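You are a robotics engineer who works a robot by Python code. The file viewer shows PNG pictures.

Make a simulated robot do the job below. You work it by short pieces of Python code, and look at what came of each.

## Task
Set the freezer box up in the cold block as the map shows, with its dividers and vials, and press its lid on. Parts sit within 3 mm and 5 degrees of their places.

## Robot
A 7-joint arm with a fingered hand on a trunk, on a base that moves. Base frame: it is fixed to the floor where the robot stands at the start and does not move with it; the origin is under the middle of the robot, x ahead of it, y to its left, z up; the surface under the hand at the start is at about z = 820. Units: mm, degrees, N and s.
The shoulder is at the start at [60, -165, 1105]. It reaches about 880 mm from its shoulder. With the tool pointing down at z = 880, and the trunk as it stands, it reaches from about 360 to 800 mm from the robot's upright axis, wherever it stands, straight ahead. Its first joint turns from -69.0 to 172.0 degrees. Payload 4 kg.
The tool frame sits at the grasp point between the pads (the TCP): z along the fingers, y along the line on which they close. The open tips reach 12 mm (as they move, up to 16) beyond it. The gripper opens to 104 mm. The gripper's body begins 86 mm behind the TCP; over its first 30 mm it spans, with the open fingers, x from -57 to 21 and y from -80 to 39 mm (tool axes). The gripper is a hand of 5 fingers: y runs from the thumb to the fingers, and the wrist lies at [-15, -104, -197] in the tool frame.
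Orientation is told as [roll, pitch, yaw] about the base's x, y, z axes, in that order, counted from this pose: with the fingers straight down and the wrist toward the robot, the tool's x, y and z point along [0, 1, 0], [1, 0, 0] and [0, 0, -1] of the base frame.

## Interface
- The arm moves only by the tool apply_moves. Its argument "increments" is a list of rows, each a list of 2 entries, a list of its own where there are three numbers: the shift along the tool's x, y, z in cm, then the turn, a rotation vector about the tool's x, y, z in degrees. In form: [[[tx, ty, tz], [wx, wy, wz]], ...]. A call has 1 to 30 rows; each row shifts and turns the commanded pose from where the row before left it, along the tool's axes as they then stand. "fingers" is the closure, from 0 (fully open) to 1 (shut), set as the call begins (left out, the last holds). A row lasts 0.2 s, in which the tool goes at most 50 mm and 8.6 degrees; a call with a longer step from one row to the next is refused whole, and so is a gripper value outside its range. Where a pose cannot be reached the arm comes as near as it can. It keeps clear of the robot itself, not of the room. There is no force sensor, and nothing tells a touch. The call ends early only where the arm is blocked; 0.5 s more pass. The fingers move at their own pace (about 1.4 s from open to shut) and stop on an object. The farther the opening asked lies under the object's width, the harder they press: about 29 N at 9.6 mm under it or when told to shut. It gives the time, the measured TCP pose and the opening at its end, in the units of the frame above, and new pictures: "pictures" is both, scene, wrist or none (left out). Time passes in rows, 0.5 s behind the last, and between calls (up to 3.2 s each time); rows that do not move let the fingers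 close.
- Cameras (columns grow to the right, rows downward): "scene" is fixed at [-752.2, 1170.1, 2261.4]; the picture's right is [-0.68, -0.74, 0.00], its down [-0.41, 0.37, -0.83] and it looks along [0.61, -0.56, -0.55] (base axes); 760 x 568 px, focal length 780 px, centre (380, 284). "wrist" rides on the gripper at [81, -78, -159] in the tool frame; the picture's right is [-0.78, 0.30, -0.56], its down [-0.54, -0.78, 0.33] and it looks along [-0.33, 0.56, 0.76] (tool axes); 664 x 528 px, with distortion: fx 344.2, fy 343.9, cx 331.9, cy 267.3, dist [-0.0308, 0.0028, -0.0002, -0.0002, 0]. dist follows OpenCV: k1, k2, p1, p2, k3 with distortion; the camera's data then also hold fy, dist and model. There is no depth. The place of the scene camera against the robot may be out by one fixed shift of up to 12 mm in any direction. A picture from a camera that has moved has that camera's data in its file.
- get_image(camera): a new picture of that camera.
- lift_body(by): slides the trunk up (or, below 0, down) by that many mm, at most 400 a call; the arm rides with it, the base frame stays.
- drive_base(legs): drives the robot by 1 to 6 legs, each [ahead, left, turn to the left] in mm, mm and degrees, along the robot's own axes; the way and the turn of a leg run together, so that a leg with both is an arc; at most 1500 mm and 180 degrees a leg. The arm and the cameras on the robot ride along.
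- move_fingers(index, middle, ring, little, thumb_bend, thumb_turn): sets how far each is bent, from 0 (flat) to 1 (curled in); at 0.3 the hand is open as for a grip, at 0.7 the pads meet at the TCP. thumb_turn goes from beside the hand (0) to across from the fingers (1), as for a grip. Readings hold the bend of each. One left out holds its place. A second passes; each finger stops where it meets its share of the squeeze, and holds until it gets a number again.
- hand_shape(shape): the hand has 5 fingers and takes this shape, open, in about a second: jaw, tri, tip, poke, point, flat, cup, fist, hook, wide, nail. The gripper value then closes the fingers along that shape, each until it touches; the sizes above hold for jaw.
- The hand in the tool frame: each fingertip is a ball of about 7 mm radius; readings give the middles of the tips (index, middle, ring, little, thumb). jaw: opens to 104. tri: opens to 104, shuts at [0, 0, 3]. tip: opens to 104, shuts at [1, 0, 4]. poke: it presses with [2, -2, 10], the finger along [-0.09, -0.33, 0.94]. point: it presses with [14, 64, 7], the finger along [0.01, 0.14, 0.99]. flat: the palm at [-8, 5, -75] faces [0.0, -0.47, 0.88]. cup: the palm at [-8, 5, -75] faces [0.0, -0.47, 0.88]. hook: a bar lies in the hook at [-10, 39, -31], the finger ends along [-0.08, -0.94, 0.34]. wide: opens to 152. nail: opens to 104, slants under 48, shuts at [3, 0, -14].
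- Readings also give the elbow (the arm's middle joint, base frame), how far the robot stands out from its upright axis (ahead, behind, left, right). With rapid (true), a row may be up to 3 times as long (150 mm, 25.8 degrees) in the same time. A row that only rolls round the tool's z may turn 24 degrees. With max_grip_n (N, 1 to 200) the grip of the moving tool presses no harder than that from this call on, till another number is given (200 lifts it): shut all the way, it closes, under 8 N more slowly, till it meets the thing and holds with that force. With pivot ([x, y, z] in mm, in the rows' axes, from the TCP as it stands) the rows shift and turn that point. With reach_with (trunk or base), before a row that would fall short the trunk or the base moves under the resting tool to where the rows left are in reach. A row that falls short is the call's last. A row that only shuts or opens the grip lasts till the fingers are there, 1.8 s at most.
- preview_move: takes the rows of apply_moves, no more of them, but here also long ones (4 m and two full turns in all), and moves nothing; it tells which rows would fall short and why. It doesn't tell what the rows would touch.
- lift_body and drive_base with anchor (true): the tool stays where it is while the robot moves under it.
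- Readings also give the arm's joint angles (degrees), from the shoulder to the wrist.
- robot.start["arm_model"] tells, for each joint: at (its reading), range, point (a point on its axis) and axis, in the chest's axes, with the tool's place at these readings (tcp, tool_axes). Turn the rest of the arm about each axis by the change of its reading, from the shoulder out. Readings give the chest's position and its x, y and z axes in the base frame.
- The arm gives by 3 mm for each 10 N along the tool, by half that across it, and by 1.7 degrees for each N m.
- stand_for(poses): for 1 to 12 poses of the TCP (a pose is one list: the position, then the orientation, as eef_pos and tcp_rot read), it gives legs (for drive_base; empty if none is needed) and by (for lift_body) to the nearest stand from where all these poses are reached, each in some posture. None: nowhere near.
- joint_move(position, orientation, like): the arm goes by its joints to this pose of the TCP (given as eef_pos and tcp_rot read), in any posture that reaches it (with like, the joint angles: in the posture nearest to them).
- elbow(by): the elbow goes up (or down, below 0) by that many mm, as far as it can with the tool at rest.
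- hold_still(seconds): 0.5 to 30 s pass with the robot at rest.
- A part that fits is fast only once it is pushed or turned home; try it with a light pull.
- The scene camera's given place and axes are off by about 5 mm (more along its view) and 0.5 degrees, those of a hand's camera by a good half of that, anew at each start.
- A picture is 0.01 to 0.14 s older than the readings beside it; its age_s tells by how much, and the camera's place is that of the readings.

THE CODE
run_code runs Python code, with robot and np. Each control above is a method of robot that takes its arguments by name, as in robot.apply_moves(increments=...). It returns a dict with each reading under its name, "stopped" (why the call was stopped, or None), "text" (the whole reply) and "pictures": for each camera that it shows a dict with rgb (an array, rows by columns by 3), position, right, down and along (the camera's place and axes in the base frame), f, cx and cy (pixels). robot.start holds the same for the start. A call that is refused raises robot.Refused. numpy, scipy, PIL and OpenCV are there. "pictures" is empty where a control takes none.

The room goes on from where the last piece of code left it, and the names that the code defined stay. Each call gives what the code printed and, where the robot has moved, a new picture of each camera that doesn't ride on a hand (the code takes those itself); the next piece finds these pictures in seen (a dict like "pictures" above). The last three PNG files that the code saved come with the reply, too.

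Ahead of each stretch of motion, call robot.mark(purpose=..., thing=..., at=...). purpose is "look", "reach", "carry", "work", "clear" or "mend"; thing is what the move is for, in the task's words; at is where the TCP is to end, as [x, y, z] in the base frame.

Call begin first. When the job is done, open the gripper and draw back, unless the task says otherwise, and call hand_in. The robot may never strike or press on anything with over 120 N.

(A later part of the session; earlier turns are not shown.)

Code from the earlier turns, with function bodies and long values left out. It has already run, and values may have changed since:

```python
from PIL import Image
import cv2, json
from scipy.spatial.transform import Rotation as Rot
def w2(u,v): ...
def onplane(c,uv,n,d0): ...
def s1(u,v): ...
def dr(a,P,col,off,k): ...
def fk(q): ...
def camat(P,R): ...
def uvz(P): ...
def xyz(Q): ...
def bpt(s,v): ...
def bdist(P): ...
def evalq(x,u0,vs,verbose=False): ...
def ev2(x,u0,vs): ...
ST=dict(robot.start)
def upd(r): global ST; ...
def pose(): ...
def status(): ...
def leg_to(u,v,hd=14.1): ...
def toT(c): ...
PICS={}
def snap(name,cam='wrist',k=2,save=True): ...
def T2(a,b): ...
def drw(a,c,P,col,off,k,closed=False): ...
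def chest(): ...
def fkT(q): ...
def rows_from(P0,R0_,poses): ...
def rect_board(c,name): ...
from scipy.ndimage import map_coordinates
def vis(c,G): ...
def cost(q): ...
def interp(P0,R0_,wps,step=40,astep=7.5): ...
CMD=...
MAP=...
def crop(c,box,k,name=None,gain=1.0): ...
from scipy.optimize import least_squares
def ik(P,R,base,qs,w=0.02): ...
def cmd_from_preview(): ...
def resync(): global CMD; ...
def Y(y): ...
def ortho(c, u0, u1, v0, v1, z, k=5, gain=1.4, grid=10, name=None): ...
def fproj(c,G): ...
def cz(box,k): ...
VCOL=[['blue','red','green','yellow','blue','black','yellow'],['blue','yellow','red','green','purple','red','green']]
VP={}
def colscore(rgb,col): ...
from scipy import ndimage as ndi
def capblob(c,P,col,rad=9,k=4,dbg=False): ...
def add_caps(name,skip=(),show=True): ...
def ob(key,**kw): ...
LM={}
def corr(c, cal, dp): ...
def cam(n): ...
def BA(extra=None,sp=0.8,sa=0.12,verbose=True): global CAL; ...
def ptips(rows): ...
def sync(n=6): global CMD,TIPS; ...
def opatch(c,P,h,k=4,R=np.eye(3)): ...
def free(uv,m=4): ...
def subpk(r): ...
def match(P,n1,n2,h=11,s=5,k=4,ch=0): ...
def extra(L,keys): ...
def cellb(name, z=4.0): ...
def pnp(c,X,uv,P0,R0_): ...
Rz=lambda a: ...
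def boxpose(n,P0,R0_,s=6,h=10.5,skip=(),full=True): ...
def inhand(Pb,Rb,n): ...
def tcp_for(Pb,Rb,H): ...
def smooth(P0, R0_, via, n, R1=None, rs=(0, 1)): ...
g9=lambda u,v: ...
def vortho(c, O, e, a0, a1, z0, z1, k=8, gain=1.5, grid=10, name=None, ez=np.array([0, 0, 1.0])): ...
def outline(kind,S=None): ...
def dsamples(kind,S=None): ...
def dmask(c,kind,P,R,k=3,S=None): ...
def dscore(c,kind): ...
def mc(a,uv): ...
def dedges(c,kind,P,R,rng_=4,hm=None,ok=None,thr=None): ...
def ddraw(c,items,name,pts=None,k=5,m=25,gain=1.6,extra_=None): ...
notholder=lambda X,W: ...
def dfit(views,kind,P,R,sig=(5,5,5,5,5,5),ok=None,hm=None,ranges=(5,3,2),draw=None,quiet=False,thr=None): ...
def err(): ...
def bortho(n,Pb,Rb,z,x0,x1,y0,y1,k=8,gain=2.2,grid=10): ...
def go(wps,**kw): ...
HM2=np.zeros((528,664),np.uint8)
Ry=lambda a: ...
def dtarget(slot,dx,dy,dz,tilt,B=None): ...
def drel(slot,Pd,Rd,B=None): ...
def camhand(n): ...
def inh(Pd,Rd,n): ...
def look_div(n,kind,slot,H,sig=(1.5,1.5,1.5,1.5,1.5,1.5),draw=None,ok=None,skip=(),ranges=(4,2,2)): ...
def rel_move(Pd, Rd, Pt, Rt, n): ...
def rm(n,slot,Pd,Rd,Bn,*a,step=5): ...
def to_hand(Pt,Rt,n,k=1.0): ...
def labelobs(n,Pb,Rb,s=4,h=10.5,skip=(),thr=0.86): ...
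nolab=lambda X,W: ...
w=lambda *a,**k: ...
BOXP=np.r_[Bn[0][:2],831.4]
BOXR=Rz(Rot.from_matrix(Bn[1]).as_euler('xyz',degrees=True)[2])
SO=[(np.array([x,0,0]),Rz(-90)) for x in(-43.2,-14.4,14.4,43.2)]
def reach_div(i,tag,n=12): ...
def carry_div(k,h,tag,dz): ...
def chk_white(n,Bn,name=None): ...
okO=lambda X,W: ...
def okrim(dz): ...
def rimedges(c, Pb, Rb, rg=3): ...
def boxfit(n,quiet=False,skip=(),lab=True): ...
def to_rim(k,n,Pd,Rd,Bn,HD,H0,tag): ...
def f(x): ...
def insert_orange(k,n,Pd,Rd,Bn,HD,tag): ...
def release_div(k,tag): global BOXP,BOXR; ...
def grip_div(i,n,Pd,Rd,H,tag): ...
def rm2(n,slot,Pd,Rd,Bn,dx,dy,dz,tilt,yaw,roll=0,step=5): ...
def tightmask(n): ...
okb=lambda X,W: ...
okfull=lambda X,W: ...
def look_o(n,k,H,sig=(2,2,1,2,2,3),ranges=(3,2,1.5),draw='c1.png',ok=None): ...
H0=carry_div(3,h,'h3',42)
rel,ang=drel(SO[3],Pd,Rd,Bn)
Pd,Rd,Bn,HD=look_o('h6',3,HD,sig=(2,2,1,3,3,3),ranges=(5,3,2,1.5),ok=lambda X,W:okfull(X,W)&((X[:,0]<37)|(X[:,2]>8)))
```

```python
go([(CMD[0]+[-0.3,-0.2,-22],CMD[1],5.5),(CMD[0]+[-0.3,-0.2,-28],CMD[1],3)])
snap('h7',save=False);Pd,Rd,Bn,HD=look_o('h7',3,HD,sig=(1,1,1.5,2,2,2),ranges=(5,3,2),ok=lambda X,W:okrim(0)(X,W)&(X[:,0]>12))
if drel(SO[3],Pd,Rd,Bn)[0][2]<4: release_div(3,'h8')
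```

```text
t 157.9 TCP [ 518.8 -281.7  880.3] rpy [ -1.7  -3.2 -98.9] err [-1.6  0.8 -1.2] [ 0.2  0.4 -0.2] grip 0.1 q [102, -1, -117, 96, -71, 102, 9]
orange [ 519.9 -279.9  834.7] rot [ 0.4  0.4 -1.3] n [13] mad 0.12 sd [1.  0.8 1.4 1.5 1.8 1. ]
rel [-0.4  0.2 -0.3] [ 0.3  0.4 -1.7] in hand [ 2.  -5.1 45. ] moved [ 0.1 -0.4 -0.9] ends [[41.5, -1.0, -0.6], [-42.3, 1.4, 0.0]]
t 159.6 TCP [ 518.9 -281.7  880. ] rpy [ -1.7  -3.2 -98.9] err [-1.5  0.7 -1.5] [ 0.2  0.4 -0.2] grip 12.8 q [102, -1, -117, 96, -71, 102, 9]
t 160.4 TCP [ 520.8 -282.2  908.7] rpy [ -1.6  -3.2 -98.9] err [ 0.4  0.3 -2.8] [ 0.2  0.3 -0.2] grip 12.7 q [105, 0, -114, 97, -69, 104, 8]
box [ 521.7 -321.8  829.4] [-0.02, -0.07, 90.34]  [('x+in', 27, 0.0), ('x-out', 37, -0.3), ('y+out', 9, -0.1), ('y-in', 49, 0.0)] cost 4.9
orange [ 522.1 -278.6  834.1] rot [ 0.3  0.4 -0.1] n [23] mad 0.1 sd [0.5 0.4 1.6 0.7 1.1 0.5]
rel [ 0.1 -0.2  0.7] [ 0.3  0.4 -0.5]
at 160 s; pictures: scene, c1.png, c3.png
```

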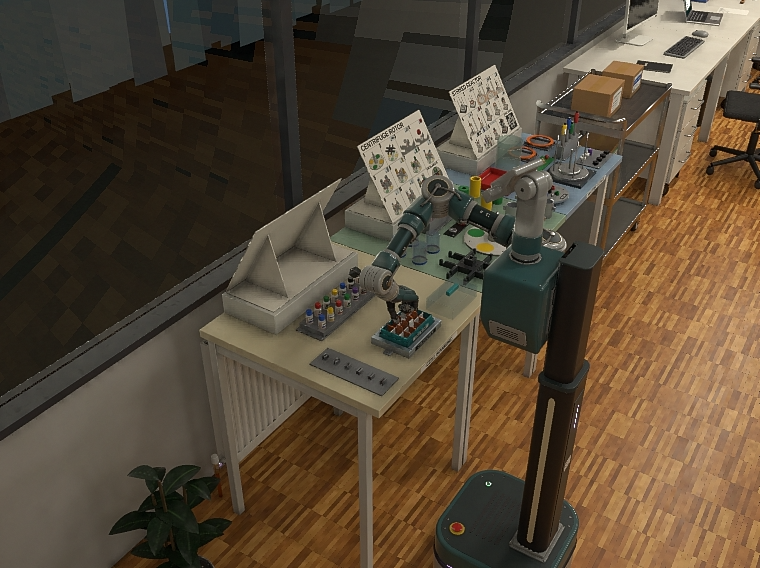

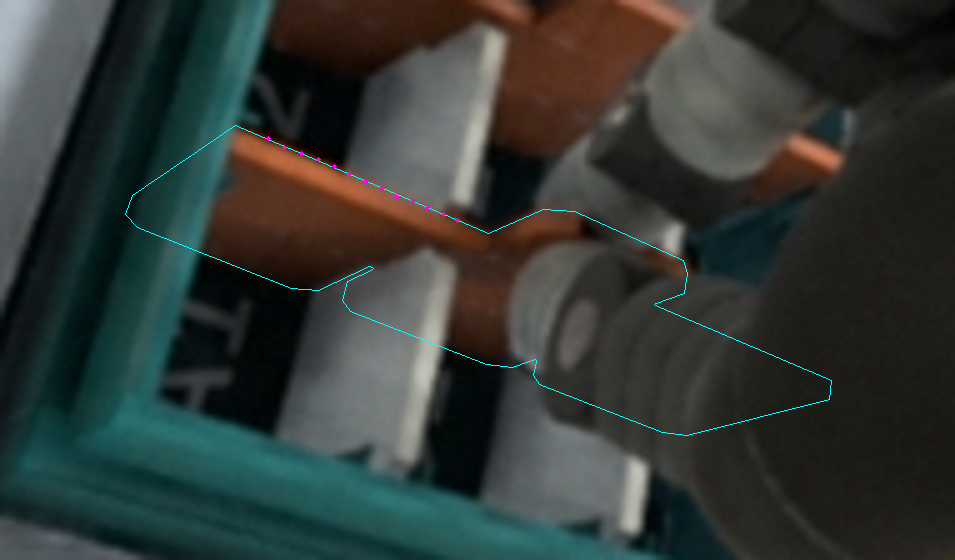

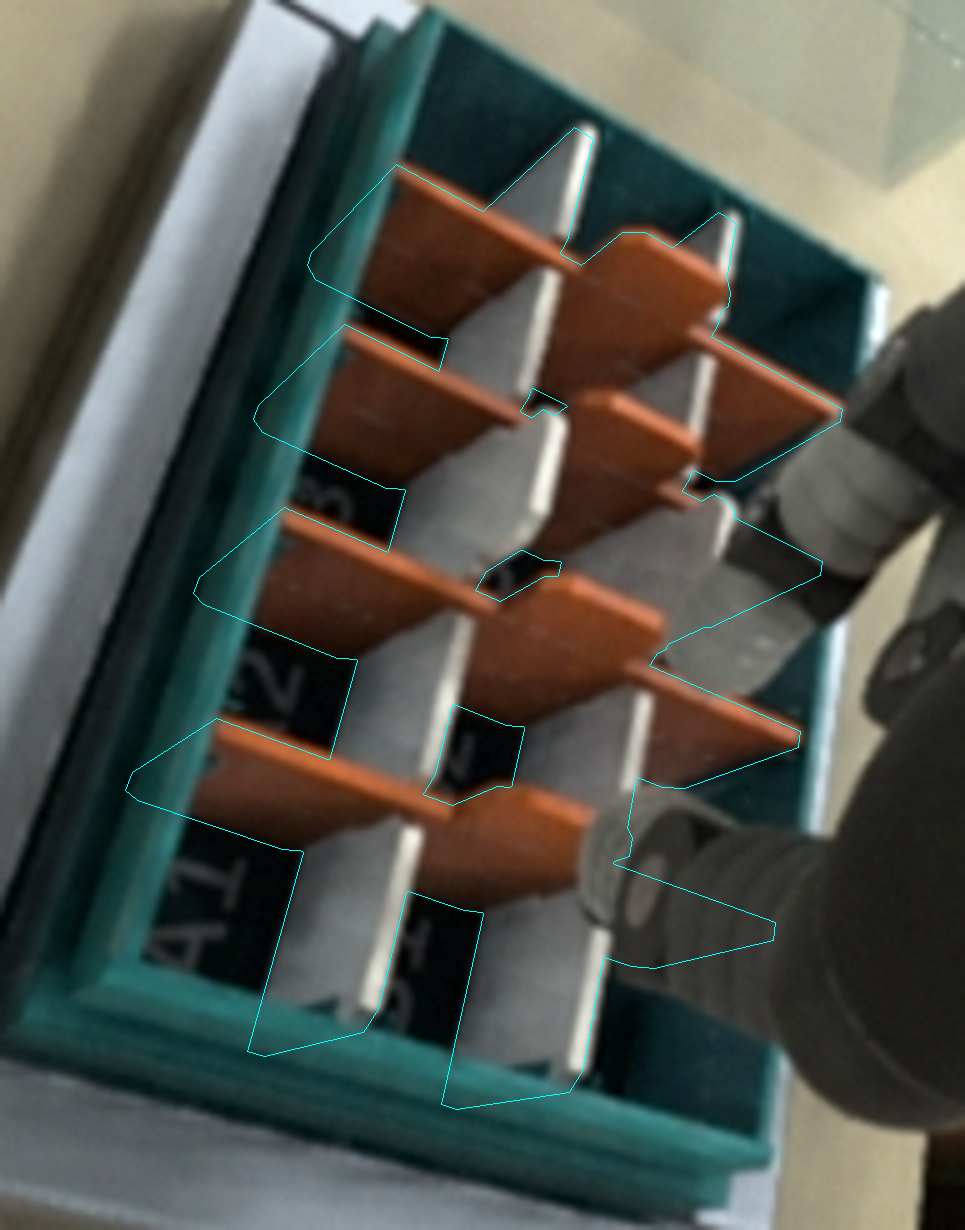

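```python
def vprofile(n,P,k=9,half=22,z0=812,z1=892):
    c=cam(n);d=np.array(P[:2])-c['position'][:2];d/=np.linalg.norm(d);e=np.array([d[1],-d[0],0])
    el=np.degrees(np.arctan2(c['position'][2]-860,np.linalg.norm(np.array(P[:2])-c['position'][:2])));print(n,'elevation',round(el,1))
    return vortho(c,[P[0],P[1],0],e,-half,half,z0,z1,k,1.7,10)
Image.fromarray(np.hstack([vprofile('h3',VP[(1,5)]),vprofile('d9',VP[(1,1)]),vprofile('d19',VP[(1,0)])])).save('o1.png')
print({k:np.round(v,1).tolist() for k,v in LM.items() if isinstance(k,tuple)})
crop(PICS['d9'],(130,0,450,230),4,'c1.png',1.6);
```

```text
h3 elevation 38.9
d9 elevation 30.8
d19 elevation 30.8
{(0, 0): [790.3, -191.1, 874.7], (0, 1): [790.9, -234.9, 874.7], (0, 2): [791.1, -279.0, 874.8], (0, 3): [791.6, -323.2, 874.6], (0, 4): [791.2, -367.4, 874.7], (1, 0): [742.8, -191.0, 874.8], (1, 1): [743.1, -234.9, 874.6], (1, 2): [743.2, -279.0, 874.6], (1, 3): [743.2, -323.4, 874.7], (1, 4): [743.2, -367.5, 874.6], (0, 6): [791.4, -455.1, 874.8], (1, 6): [743.3, -455.2, 874.7], (1, 5): [743.4, -411.6, 874.2]}
at 160 s; pictures: o1.png, c1.png
```

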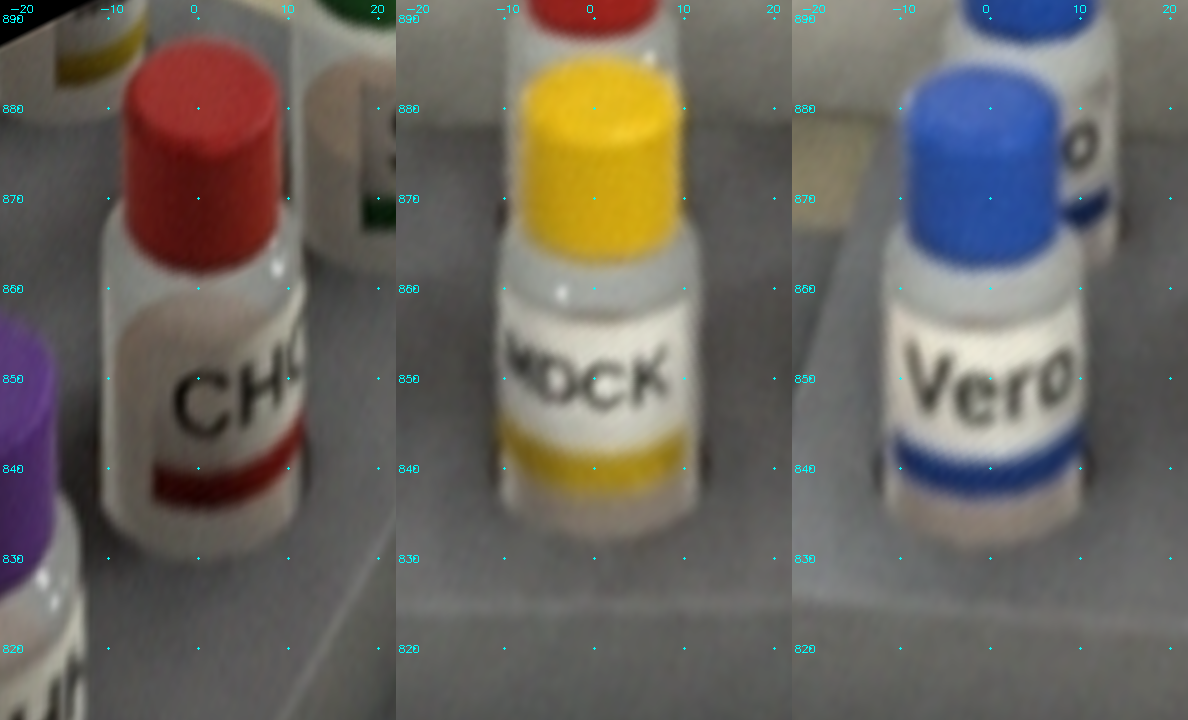

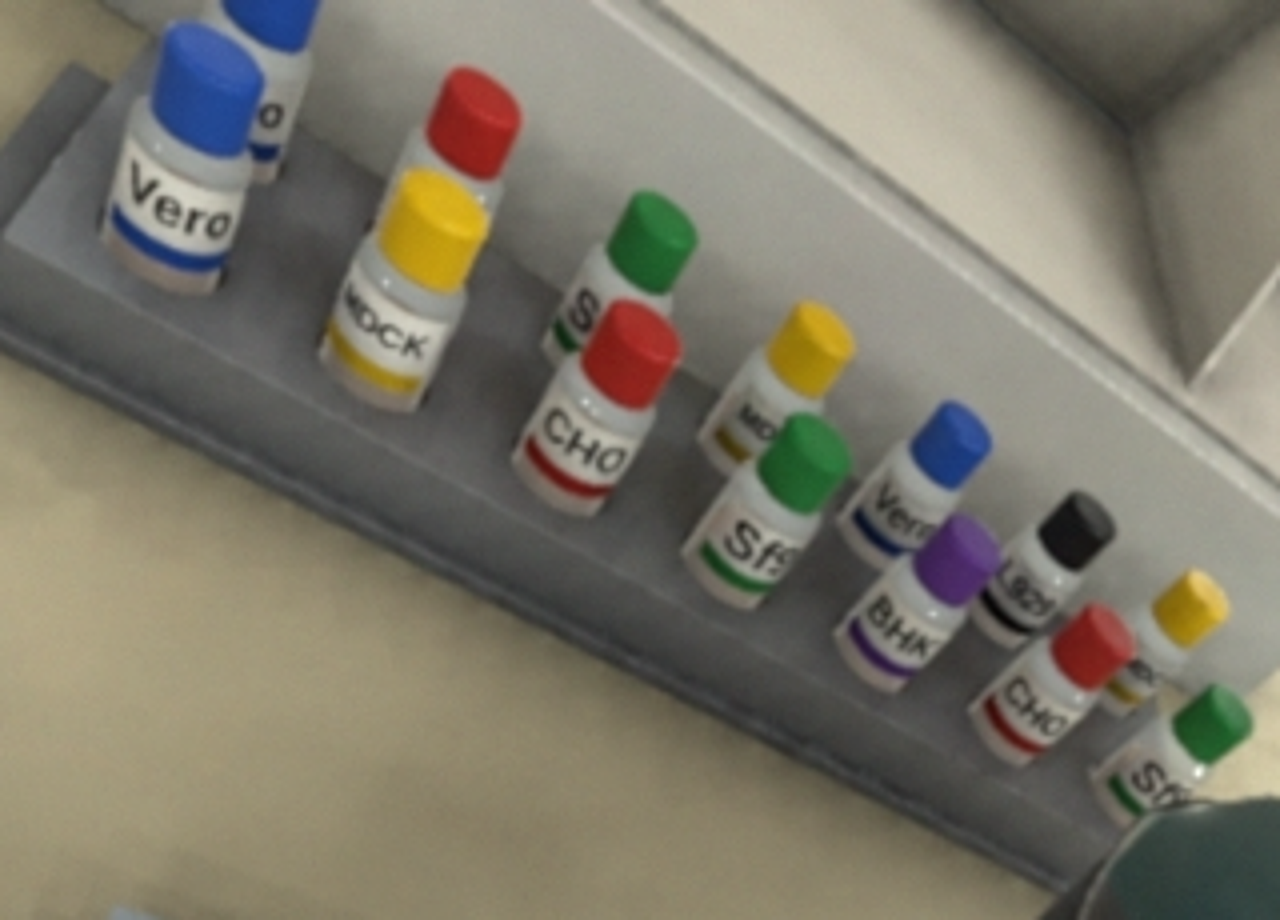

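```python
tiles=[]
for n in('d1','d2','d11','e1','f1','g1','h1','d19'):
    c=cam(n);P,R=camhand(n);box=(250,215,370,475) if n=='d1' else (280,275,360,395);k=4 if n!='d1' else 2
    a=crop(c,box,k,gain=1.8)
    for t in c['tips'][[0,4]]:
        W=P+R@t;d=W-c['position'];d/=np.linalg.norm(d);e1=np.cross(d,[0,0,1.]);e1/=np.linalg.norm(e1);e2=np.cross(d,e1);s=np.linspace(0,6.3,40)[:,None]
        drw(a,c,W+7*(np.cos(s)*e1+np.sin(s)*e2),(255,255,0),box[:2],k)
    tiles.append(cv2.copyMakeBorder(a,0,520-a.shape[0],0,320-a.shape[1],0))
Image.fromarray(np.vstack([np.hstack(tiles[:4]),np.hstack(tiles[4:])])).save('t1.png')
base=(116.6,-314,1152);qs=np.array(ST['joint angles'])
for key in[(0,6),(1,6),(0,3),(0,2),(0,1),(0,0),(1,0)]:
    print(key,[(y,ik(np.r_[VP[key][:2],879],Y(y),base,qs)[0].round().astype(int).tolist()) for y in(-45,-25)])
for cell in('A5','C5','A1','C1'):
    print(cell,ik(BOXP+BOXR@cellb(cell,60),Y(-45),base,qs))
```

```text
(0, 6) [(-45, [104, 21, -128, 77, -108, 69, -72]), (-25, [105, 27, -129, 83, -113, 56, -86])]
(1, 6) [(-45, [107, 25, -129, 90, -111, 72, -64]), (-25, [108, 31, -130, 95, -118, 59, -78])]
(0, 3) [(-45, [100, 4, -124, 65, -102, 75, -69]), (-25, [103, 10, -126, 74, -108, 62, -80])]
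(0, 2) [(-45, [99, -3, -123, 59, -101, 76, -70]), (-25, [101, 4, -124, 69, -106, 64, -80])]
(0, 1) [(-45, [96, -10, -122, 50, -100, 78, -72]), (-25, [100, -3, -123, 62, -104, 66, -81])]
(0, 0) [(-45, [93, -18, -121, 37, -99, 80, -76]), (-25, [97, -10, -122, 54, -103, 68, -83])]
(1, 0) [(-45, [98, -13, -121, 57, -99, 82, -63]), (-25, [101, -6, -122, 69, -105, 71, -73])]
A5 (array([ 113.1,   20.7, -126.3,  125.9, -108.5,   86.4,  -30.4]), np.float64(0.014395005430708535))
C5 (array([ 113.4,   18.5, -125.5,  135.3, -107.2,   89.5,  -19.8]), np.float64(0.01796604546356046))
A1 (array([ 110.1,    1.9, -119.4,  111.7,  -98.9,   88.9,  -27.7]), np.float64(0.006916001248145192))
C1 (array([ 110.5,   -0.6, -117.3,  120. ,  -96.5,   91.5,  -17.6]), np.float64(0.006533203231487301))
at 160 s; pictures: t1.png
```

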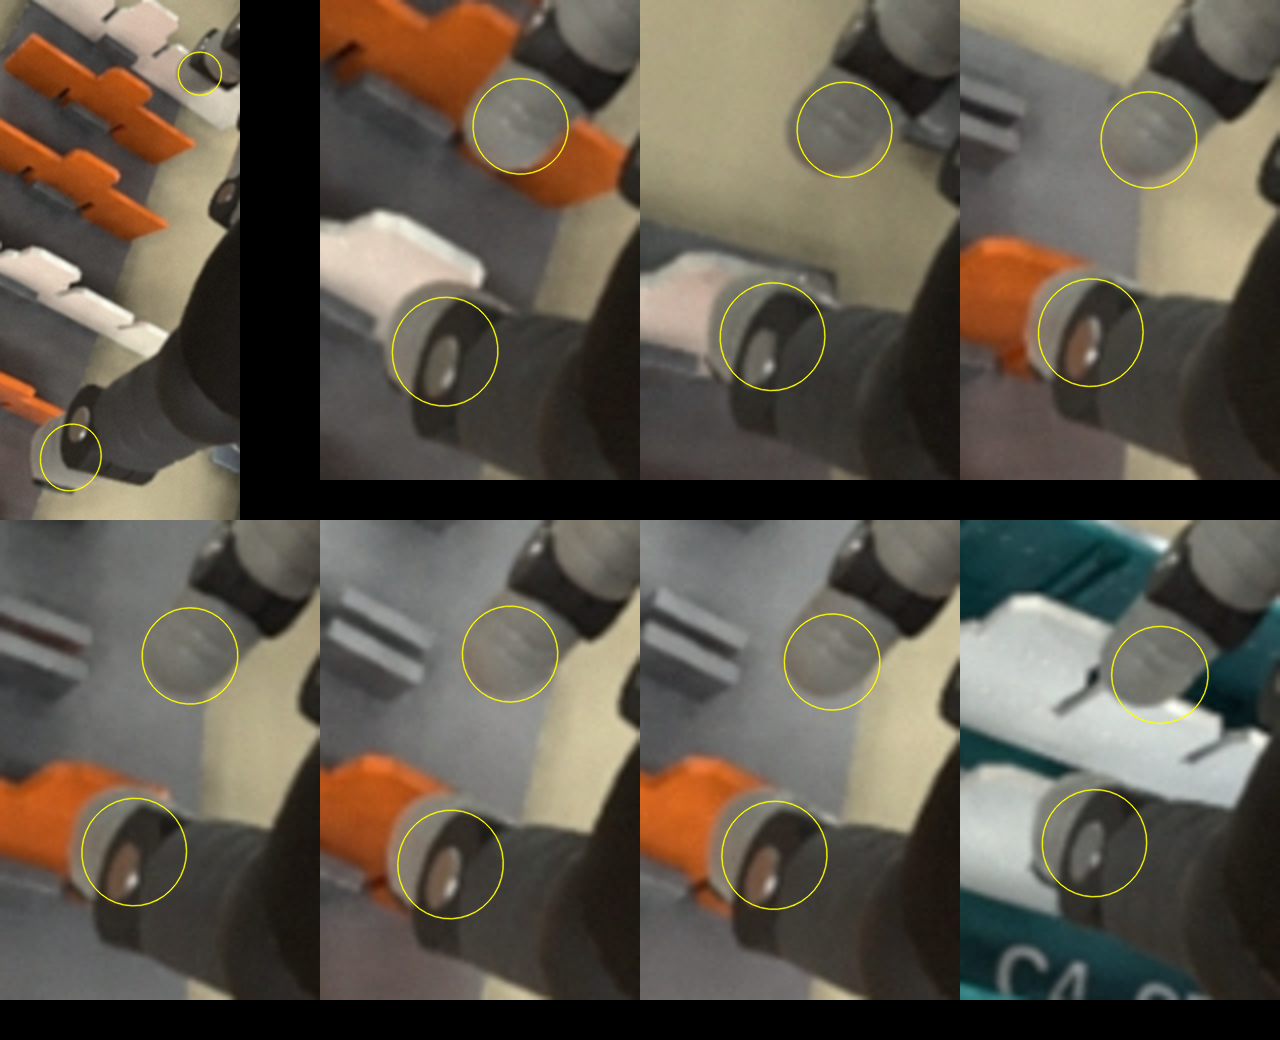

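```python
for k in VP: VP[k]=np.array([791.2-48*k[0],-191.0-44.05*k[1],874.7])
PLAN=[('A5',(0,6)),('B5',(1,5)),('C5',(0,3)),('B4',(0,4)),('C4',(1,6)),('A3',(1,0)),('B3',(1,1)),('A2',(1,2)),('C2',(1,3)),('A1',(0,1)),('B1',(0,2)),('C1',(0,0))]
assert all(MAP[c_[0]][int(c_[1])-1]==VCOL[k[0]][k[1]] for c_,k in PLAN) and len({k for _,k in PLAN})==12
GONE=set();PIN=np.array([1.1,-0.3,4.5]);VY=-45
HM4=HM2.copy();cv2.fillPoly(HM4,[np.array([(312,280),(340,255),(400,205),(400,300),(330,315),(312,305)]),np.array([(288,365),(300,348),(350,350),(350,410),(300,400)])],1)
HMopen=cv2.distanceTransform(1-HM4,cv2.DIST_L2,3)-cv2.distanceTransform(HM4,cv2.DIST_L2,3)
def cyl_pts(r,z0,z1,n=48):
    s=np.linspace(0,2*np.pi,n,endpoint=False);return np.vstack([np.c_[r*np.cos(s),r*np.sin(s),0*s+z] for z in(z0,z1)])
CAPX=np.vstack([cyl_pts(8.5,-6.3,5.5),cyl_pts(7.8,6.3,6.3)[:48]])
def hull(c,W):
    uv=fproj(c,W);h=cv2.convexHull(uv.astype(np.float32),returnPoints=False)[:,0];return uv[h],h
def hull_samples(c,X,P,R,ds=1.5):
    uv,h=hull(c,X@R.T+P);ce=uv.mean(0);S=[];N=[]
    for i in range(len(h)):
        j=(i+1)%len(h);d=uv[j]-uv[i];l=np.linalg.norm(d)
        if l<0.3: continue
        n=np.array([d[1],-d[0]])/l;n*=np.sign(n@(uv[i]-ce))
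        for t in (np.arange(max(1,int(round(l/ds))))+.5)/max(1,int(round(l/ds))): S.append(X[h[i]]*(1-t)+X[h[j]]*t);N.append(n)
    return np.array(S),np.array(N)
def edge1d(sc_,uv,n,rg,absval=False):
    ss=np.arange(-rg,rg+.01,.25);t=np.c_[-n[:,1],n[:,0]]
    pr=sum(map_coordinates(sc_,(uv[:,None]+ss[None,:,None]*n[:,None]+t[:,None]*o_).transpose(2,0,1)[::-1],order=1,mode='nearest') for o_ in(-.7,0,.7))/3
    g=-ndi.gaussian_filter1d(pr,2.2,axis=1,order=1,mode='nearest')*4
    if absval: g=np.abs(g)
    i=g[:,1:-1].argmax(1)+1;r=np.arange(len(i));A_,B_,C_=g[r,i-1],g[r,i],g[r,i+1]
    dd=ss[i]+.25*np.clip(.5*(A_-C_)/np.minimum(A_-2*B_+C_,-1e-6),-1,1);return dd,B_,np.abs(dd)<rg-.4
rob=lambda r:np.sign(r)*1.5*np.sqrt(np.log1p((r/1.5)**2))
def capfit(n,P,col,R=np.eye(3),sig=(4,4,.3),hm=None,ranges=(7,4,2)):
    c=cam(n);sc_=colscore(c['rgb'],col).astype(np.float32);x=np.zeros(3);hm=HMopen if hm is None else hm
    for rg in ranges:
        S,N=hull_samples(c,CAPX,P+x,R);uv=fproj(c,S@R.T+P+x);dd,g,ok=edge1d(sc_,uv,N,rg)
        ok&=(g>0.025)&(mc(hm,uv)>2)&(uv.min(1)>4)&(uv[:,0]<659)&(uv[:,1]<523)
        if ok.sum()<8: return None,0
        e=(uv+N*dd[:,None])[ok]
        o=least_squares(lambda x:np.r_[0.6*rob(((fproj(c,S[ok]@R.T+P+x)-e)*N[ok]).sum(1)/(0.2*rg)),x/sig],x);x=o.x
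    return P+x,ok.mean()
def vdraw(n,items,name,k=6,m=28,extra_=()):
    c=cam(n);U_=np.vstack([hull(c,X@R.T+P)[0] for X,P,R in items]);box=(int(max(0,U_[:,0].min()-m)),int(max(0,U_[:,1].min()-m)),int(min(664,U_[:,0].max()+m)),int(min(528,U_[:,1].max()+m)))
    a=crop(c,box,k,gain=1.6)
    for X,P,R in items: cv2.polylines(a,[np.round(((hull(c,X@R.T+P)[0]-box[:2]+.5)*k-.5)*16).astype(np.int32)],True,(0,255,255),1,cv2.LINE_AA,4)
    for L_ in extra_: drw(a,c,L_,(255,0,255),box[:2],k)
    if name: Image.fromarray(a).save(name)
    return a
def reach_vial(key,tag,yaw=VY):
    R=Y(yaw);Pg=VP[key]-R@PIN;col=VCOL[key[0]][key[1]]
    robot.mark(purpose='reach',thing=col+' vial',at=xyz(Pg).tolist())
    mid=(CMD[0]+Pg)/2;mid[2]=940
    d=np.linalg.norm(Pg-CMD[0]);ang=np.degrees(np.linalg.norm(Rot.from_matrix(CMD[1].T@R).as_rotvec()))
    u_=(Pg-CMD[0])*[1,1,0]/d
    go(smooth(*CMD,[mid,Pg-u_*10+[0,0,44],Pg+[0,0,27]],int(max(d/36+2,ang/7.2+1)),R,(0,0.92)),fingers=0.70,astep=8.5)
    snap(tag,save=False);Pc,fr=capfit(tag,VP[key],col);print('cap',Pc-VP[key],round(fr,2),'in hand',inh(Pc,np.eye(3),tag)[0])
    vdraw(tag,[(CAPX,Pc,np.eye(3))],'c1.png',m=60)
    return Pc,R
Pc,Rg=reach_vial((0,6),'v0a');print(np.array(ST['fingertips'])[[0,4]].tolist())
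```

```text
t 163.0 TCP [ 788.5 -454.9  904.4] rpy [ -0.1   0.2 -45.3] err [-2.1  1.4 -1.8] [ 0.1  0.2 -0.3] grip 30.5 q [105, 23, -124, 79, -108, 73, -73]
cap [-1.3 -0.1 -0. ] 0.5 in hand [ 0.7  0.9 29.1]
[[-0.1, 22.8, 4.2], [-0.2, -22.7, 3.0]]
at 163 s; pictures: scene, c1.png
```

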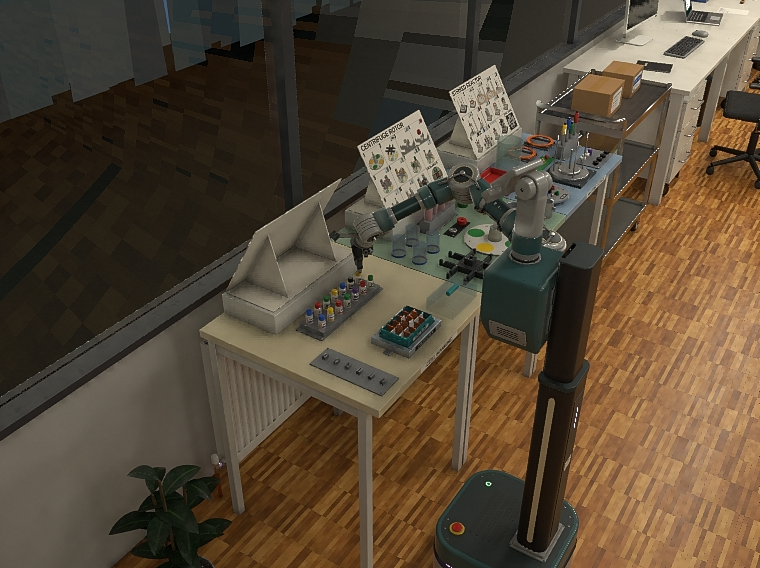

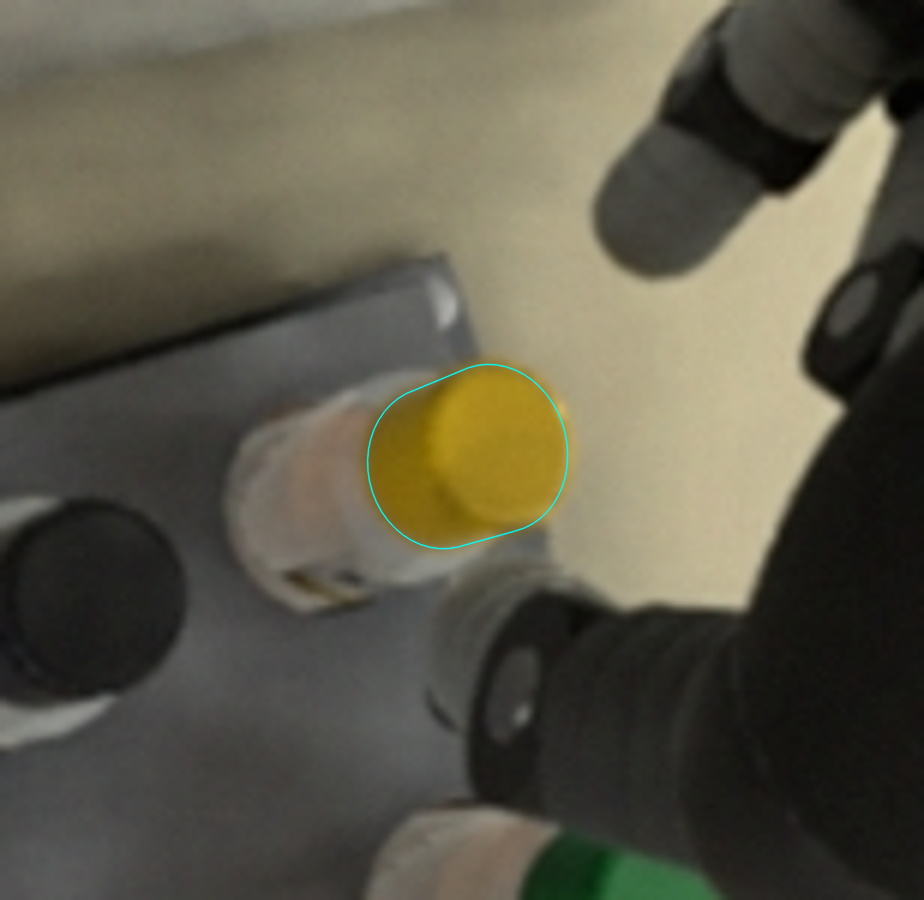

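```python
import inspect
print(CMD); status()
print(CAPX.shape if hasattr(CAPX,'shape') else CAPX)
```

```text
(array([ 790.6, -456.3,  906.2]), array([[ 0.7,  0.7, -0. ],
       [ 0.7, -0.7,  0. ],
       [-0. ,  0. , -1. ]]))
t 163.0 TCP(uvz) [ 788.5 -454.9  904.4] rpy [ -0.1   0.2 -45.3] grip 30.5 q [105.2, 23.4, -123.8, 79.2, -108.4, 73.3, -73.4] base [ 116.6 -314.2] -0.2 chest z 1152.9
(144, 3)
at 163 s; pictures: none, as the robot has not moved
```

```python
c=PICS['v0a'];im=Image.fromarray(c['rgb']);im.resize((1328,1056),Image.LANCZOS).save('a.png')
print(c['tips']);print(CAPX[[0,48,96]], VP[(0,6)], Pc, PIN)
print(VCOL, PLAN)
```

```text
[[ -0.1  22.8   4.2]
 [ -7.9  -4.3 -47. ]
 [-24.9  -7.1 -56. ]
 [-36.7  -8.  -62.3]
 [ -0.2 -22.7   3. ]]
[[ 8.5  0.  -6.3]
 [ 8.5  0.   5.5]
 [ 7.8  0.   6.3]] [ 791.2 -455.3  874.7] [ 789.9 -455.4  874.7] [ 1.1 -0.3  4.5]
[['blue', 'red', 'green', 'yellow', 'blue', 'black', 'yellow'], ['blue', 'yellow', 'red', 'green', 'purple', 'red', 'green']] [('A5', (0, 6)), ('B5', (1, 5)), ('C5', (0, 3)), ('B4', (0, 4)), ('C4', (1, 6)), ('A3', (1, 0)), ('B3', (1, 1)), ('A2', (1, 2)), ('C2', (1, 3)), ('A1', (0, 1)), ('B1', (0, 2)), ('C1', (0, 0))]
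at 163 s; pictures: a.png
```

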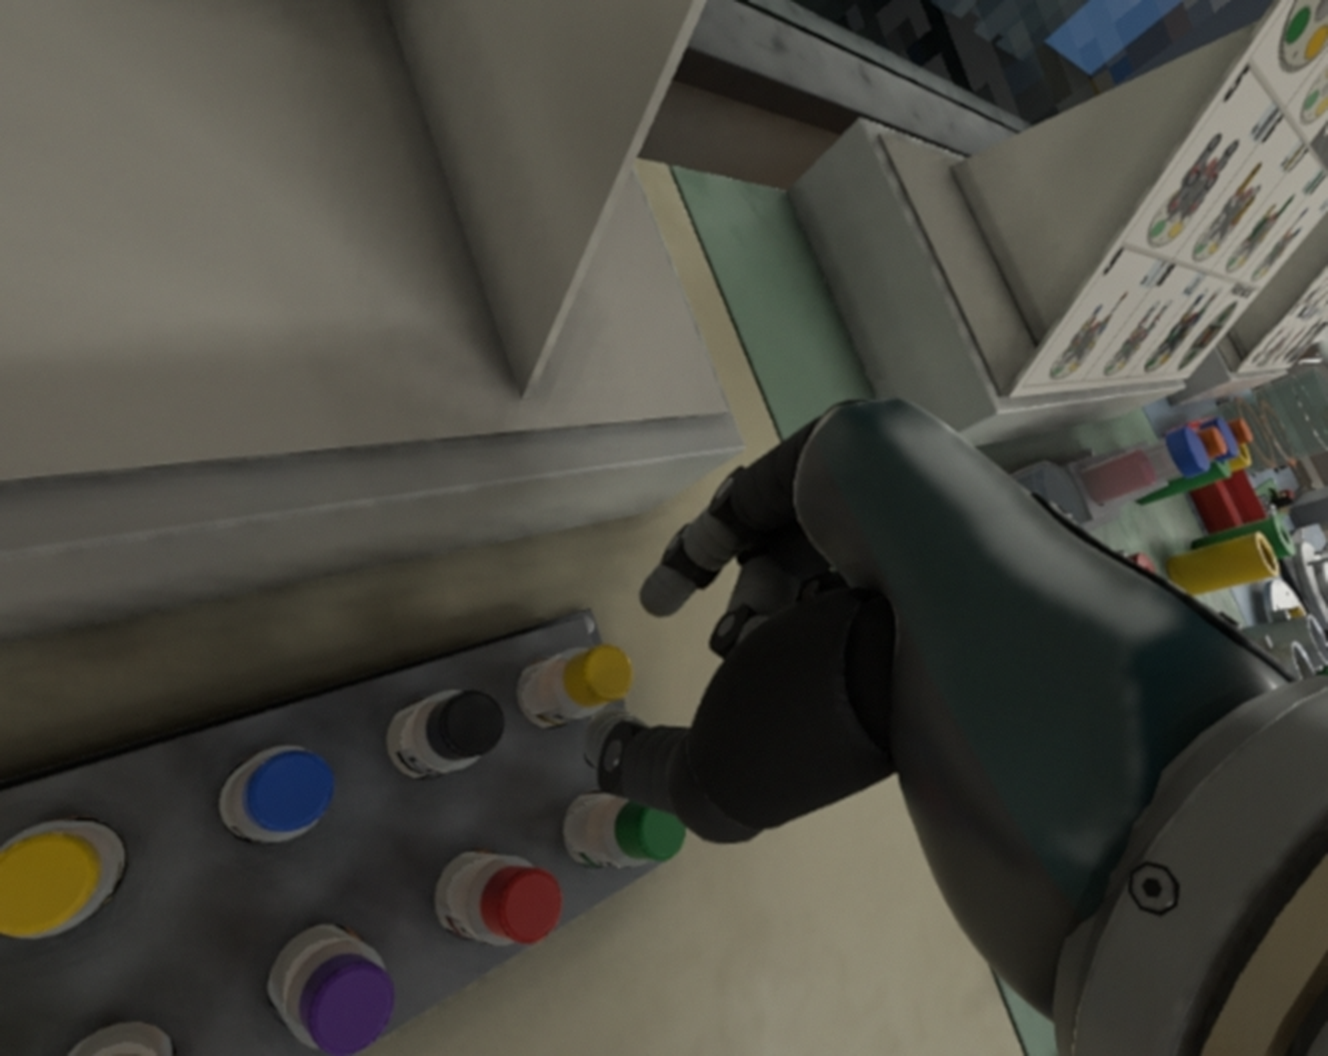

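```python
go([to_hand(Pc-Rg@PIN,Rg,'v0a',0.6)+(10,)])
snap('v0b',save=False);Pc2,fr=capfit('v0b',Pc,'yellow');print(Pc2-VP[(0,6)],fr,inh(Pc2,np.eye(3),'v0b')[0],ST['fingertips'])
vdraw('v0b',[(CAPX,Pc2,np.eye(3))],'c1.png',m=60)
```

```text
t 164.2 TCP [ 791.2 -456.8  878.6] rpy [  0.2  -0.1 -45. ] err [ 0.3  0.2 -3. ] [ 0.   0.1 -0.2] grip 30.5 q [103, 23, -125, 78, -111, 71, -72]
Traceback (most recent call last):
  File "code100", line 2, in <module>
    snap('v0b',save=False);Pc2,fr=capfit('v0b',Pc,'yellow');print(Pc2-VP[(0,6)],fr,inh(Pc2,np.eye(3),'v0b')[0],ST['fingertips'])
                                                                  ~~~^~~~~~~~~~
TypeError: unsupported operand type(s) for -: 'NoneType' and 'float'
at 164 s; pictures: scene
```

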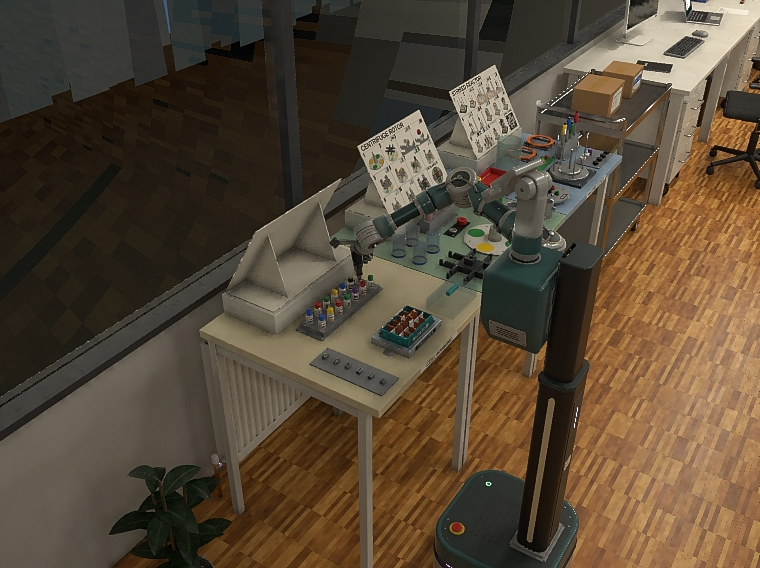

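```python
print(inh(Pc,np.eye(3),'v0b')[0],ST['fingertips'],camhand('v0b')[0],CMD[0])
a=vdraw('v0b',[(CAPX,Pc,np.eye(3))],'c1.png',m=60)
Image.fromarray((np.clip(HMopen*8,0,255)).astype('uint8')).save('c2.png');print(HMopen.dtype,HMopen.shape,HMopen.max())
```

```text
[-1.3 -3.1  3.9] [[-0.1, 22.8, 4.2], [-7.9, -4.3, -47.0], [-24.9, -7.1, -56.0], [-36.7, -8.0, -62.3], [-0.2, -22.7, 3.0]] [ 793.  -456.7  878.6] [ 790.9 -457.   881.6]
float32 (528, 664) 413.96237
at 164 s; pictures: c1.png, c2.png
```

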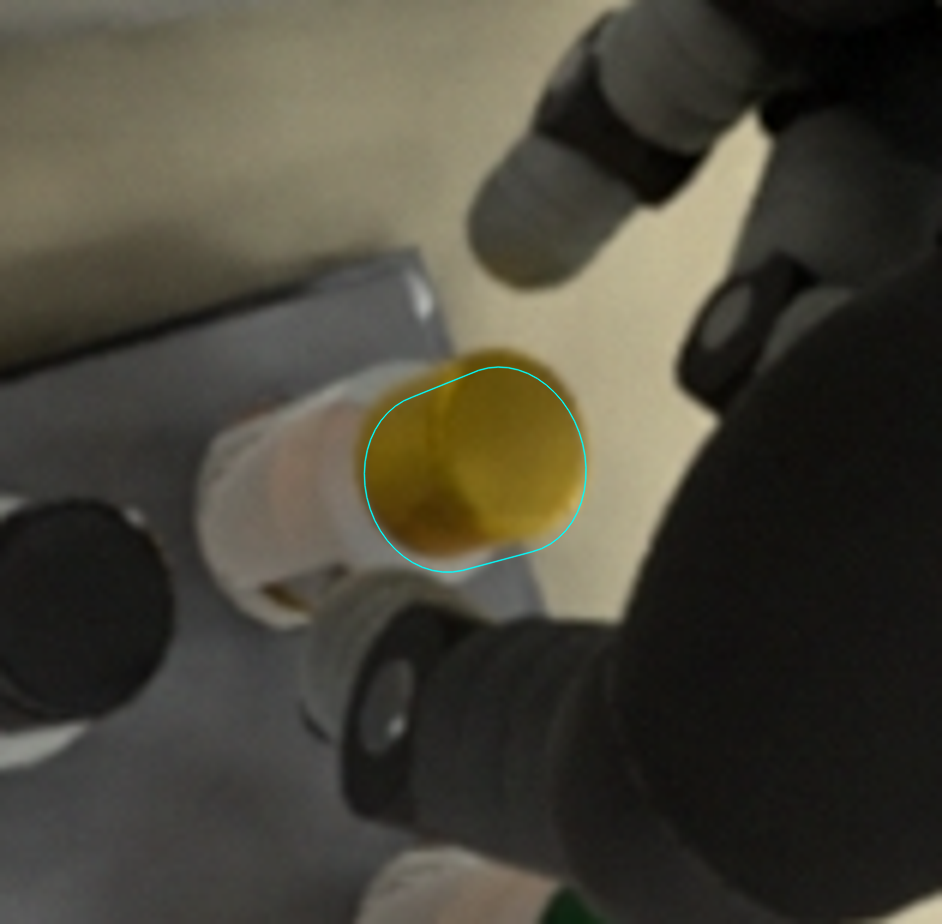

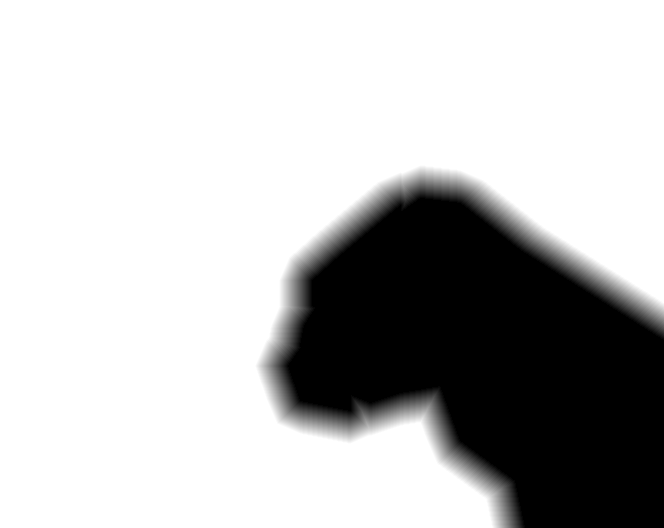

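```python
HMnone=np.full((528,664),50,np.float32)
for n in ['v0a','v0b']:
    Pc2,fr=capfit(n,Pc,'yellow',hm=HMnone);print(n,Pc2-VP[(0,6)],fr,inh(Pc2,np.eye(3),n)[0])
for i in range(3):
    snap('tmp',save=False);Pc2,fr=capfit('tmp',Pc,'yellow',hm=HMnone);print(Pc2-VP[(0,6)],fr,inh(Pc2,np.eye(3),'tmp')[0],camhand('tmp')[0])
a=vdraw('tmp',[(CAPX,Pc2,np.eye(3))],'c1.png',m=60)
```

```text
v0a [-1.2 -0.2 -0. ] 1.0 [ 0.7  1.1 29.1]
v0b [ 0.1 -0.4 -0. ] 1.0 [-0.5 -1.9  4. ]
[ 0.1 -0.4 -0.1] 1.0 [-0.5 -1.9  4. ] [ 793.  -456.7  878.6]
[ 0.1 -0.4 -0. ] 1.0 [-0.5 -1.9  4. ] [ 793.  -456.7  878.6]
[ 0.1 -0.4 -0. ] 1.0 [-0.5 -1.9  4. ] [ 793.  -456.7  878.6]
at 164 s; pictures: c1.png
```

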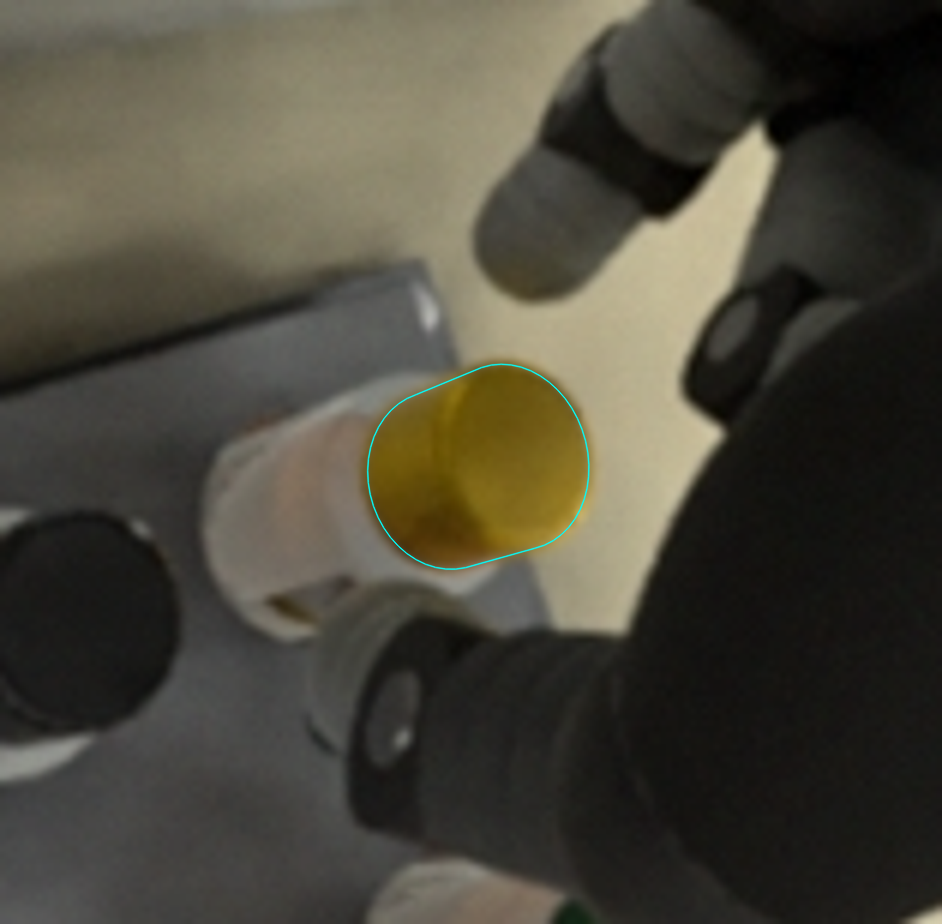

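```python
P_,R_=to_hand(Pc2-Rg@PIN,Rg,'v0b',0.9);P_[2]=CMD[0][2]
go([(P_,CMD[1])],fingers=1.0,max_grip_n=8,post=2)
snap('v0c',save=False);Pc3,fr=capfit('v0c',Pc2,'yellow',hm=HMnone);print(Pc3-VP[(0,6)],fr,inh(Pc3,np.eye(3),'v0c')[0],ST['fingertips'])
a=vdraw('v0c',[(CAPX,Pc3,np.eye(3))],'c1.png',m=60)
```

```text
t 165.2 TCP [ 788.8 -458.   879. ] rpy [  0.2  -0.1 -45. ] err [-0.1 -1.  -2.6] [ 0.   0.1 -0.2] grip 12.4 q [103, 23, -125, 79, -111, 71, -72]
[-0.7  0.4 -0. ] 0.859375 [ 1.5 -0.9  4.5] [[1.4, 11.9, 3.7], [-7.7, -3.7, -48.7], [-24.9, -7.1, -56.0], [-36.7, -8.0, -62.3], [0.1, -16.5, 2.7]]
at 165 s; pictures: scene, c1.png
```

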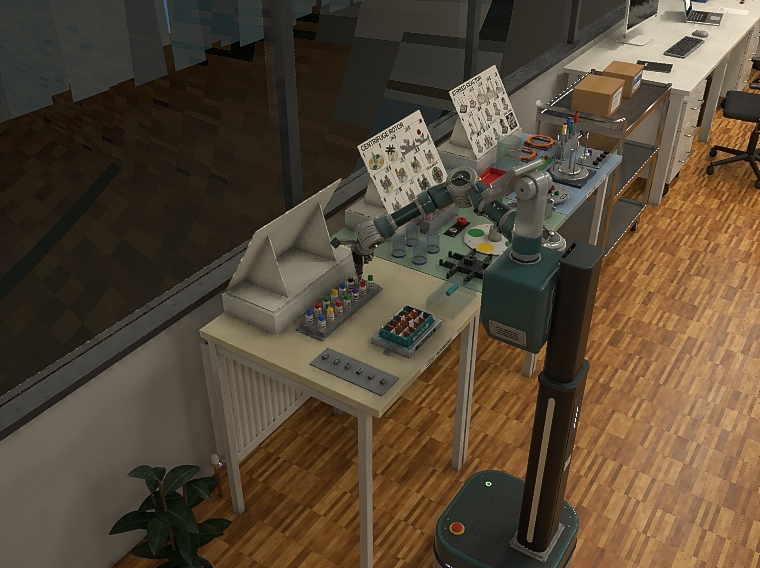

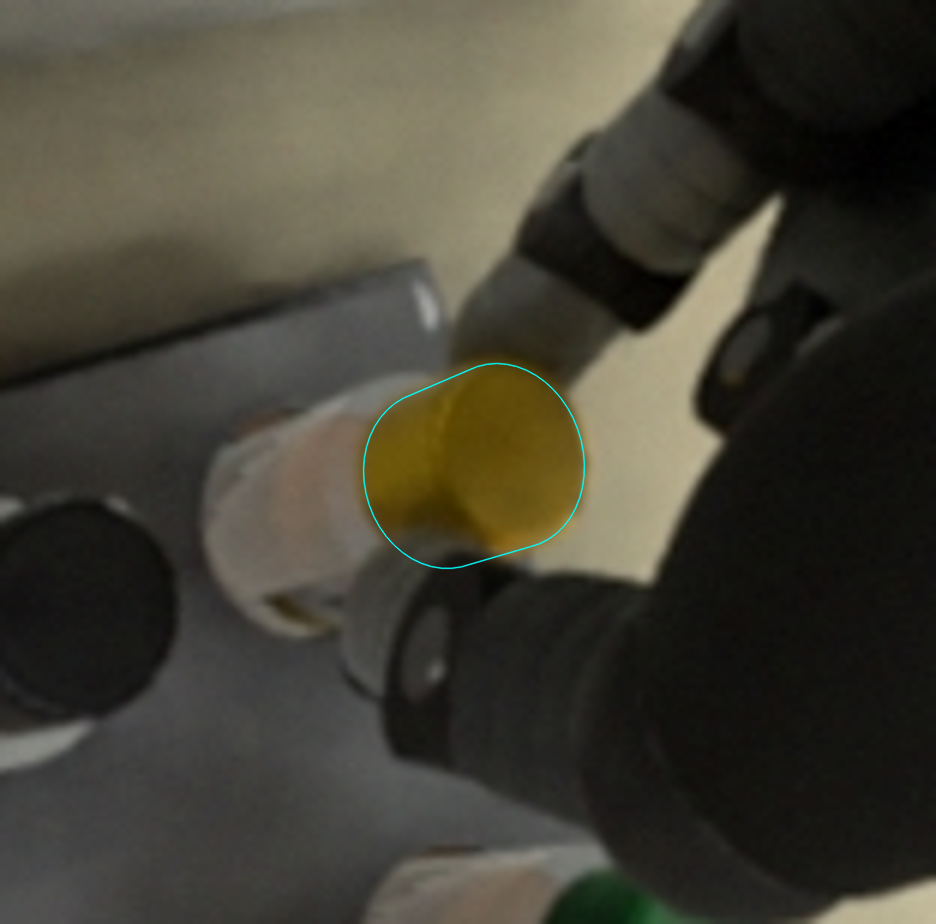

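```python
def cellP(name,z=4.0,Pb=None,Rb=None):
    Pb=BOXP if Pb is None else Pb;Rb=BOXR if Rb is None else Rb
    return Pb+Rb@(cellb(name,z)+[0.1,-0.5,0])
def carry_vial(cell,col,zh=956,ztop=964,yaw=VY):
    R=Y(yaw);T=cellP(cell)-R@[1.3,-0.9,0];P0=CMD[0].copy();T[2]=zh
    robot.mark(purpose='carry',thing=col+' vial',at=xyz(T*[1,1,0]+[0,0,891]).tolist())
    d=(T-P0)*[1,1,0];L_=np.linalg.norm(d);u_=d/L_
    w=[(P0+[0,0,8],CMD[1],49),(P0+[0,0,24],CMD[1],49),(P0+[0,0,50],CMD[1],49)]
    A=P0.copy();A[2]=ztop-8;w.append((A+u_*2,CMD[1],49))
    B=A+u_*2;m=(B+T)/2;m[2]=ztop+2;b1=B+u_*22;b1[2]=ztop;b2=T-u_*14;b2[2]=max(zh+3,ztop-3)
    w+=smooth(B,CMD[1],[b1,m,b2,T],int(L_/33+2),R,(0,0.9))
    go(w,astep=8.5)
carry_vial('A5','yellow')
snap('v0d');Pb,Rb=boxfit('v0d');print(ST['fingertips'])
```

```text
t 168.3 TCP [ 553.  -383.2  956.9] rpy [ -0.    0.2 -44.9] err [ 2.3 -1.8  0.9] [0.1 0.1 0.1] grip 11.9 q [119, 25, -119, 128, -101, 91, -37]
box [ 521.6 -322.8  832.8] [-0.04, 0.02, 90.08] A1A3B1B2 [('x-out', 30, 0.1), ('y+out', 44, -0.1), ('y-out', 31, -0.4)] cost 10.8
[[1.4, 11.9, 3.7], [-8.3, -3.0, -58.2], [-24.8, -3.6, -65.6], [-37.1, -6.5, -71.3], [0.1, -14.9, 3.2]]
at 168 s; pictures: scene, v0d.png
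```

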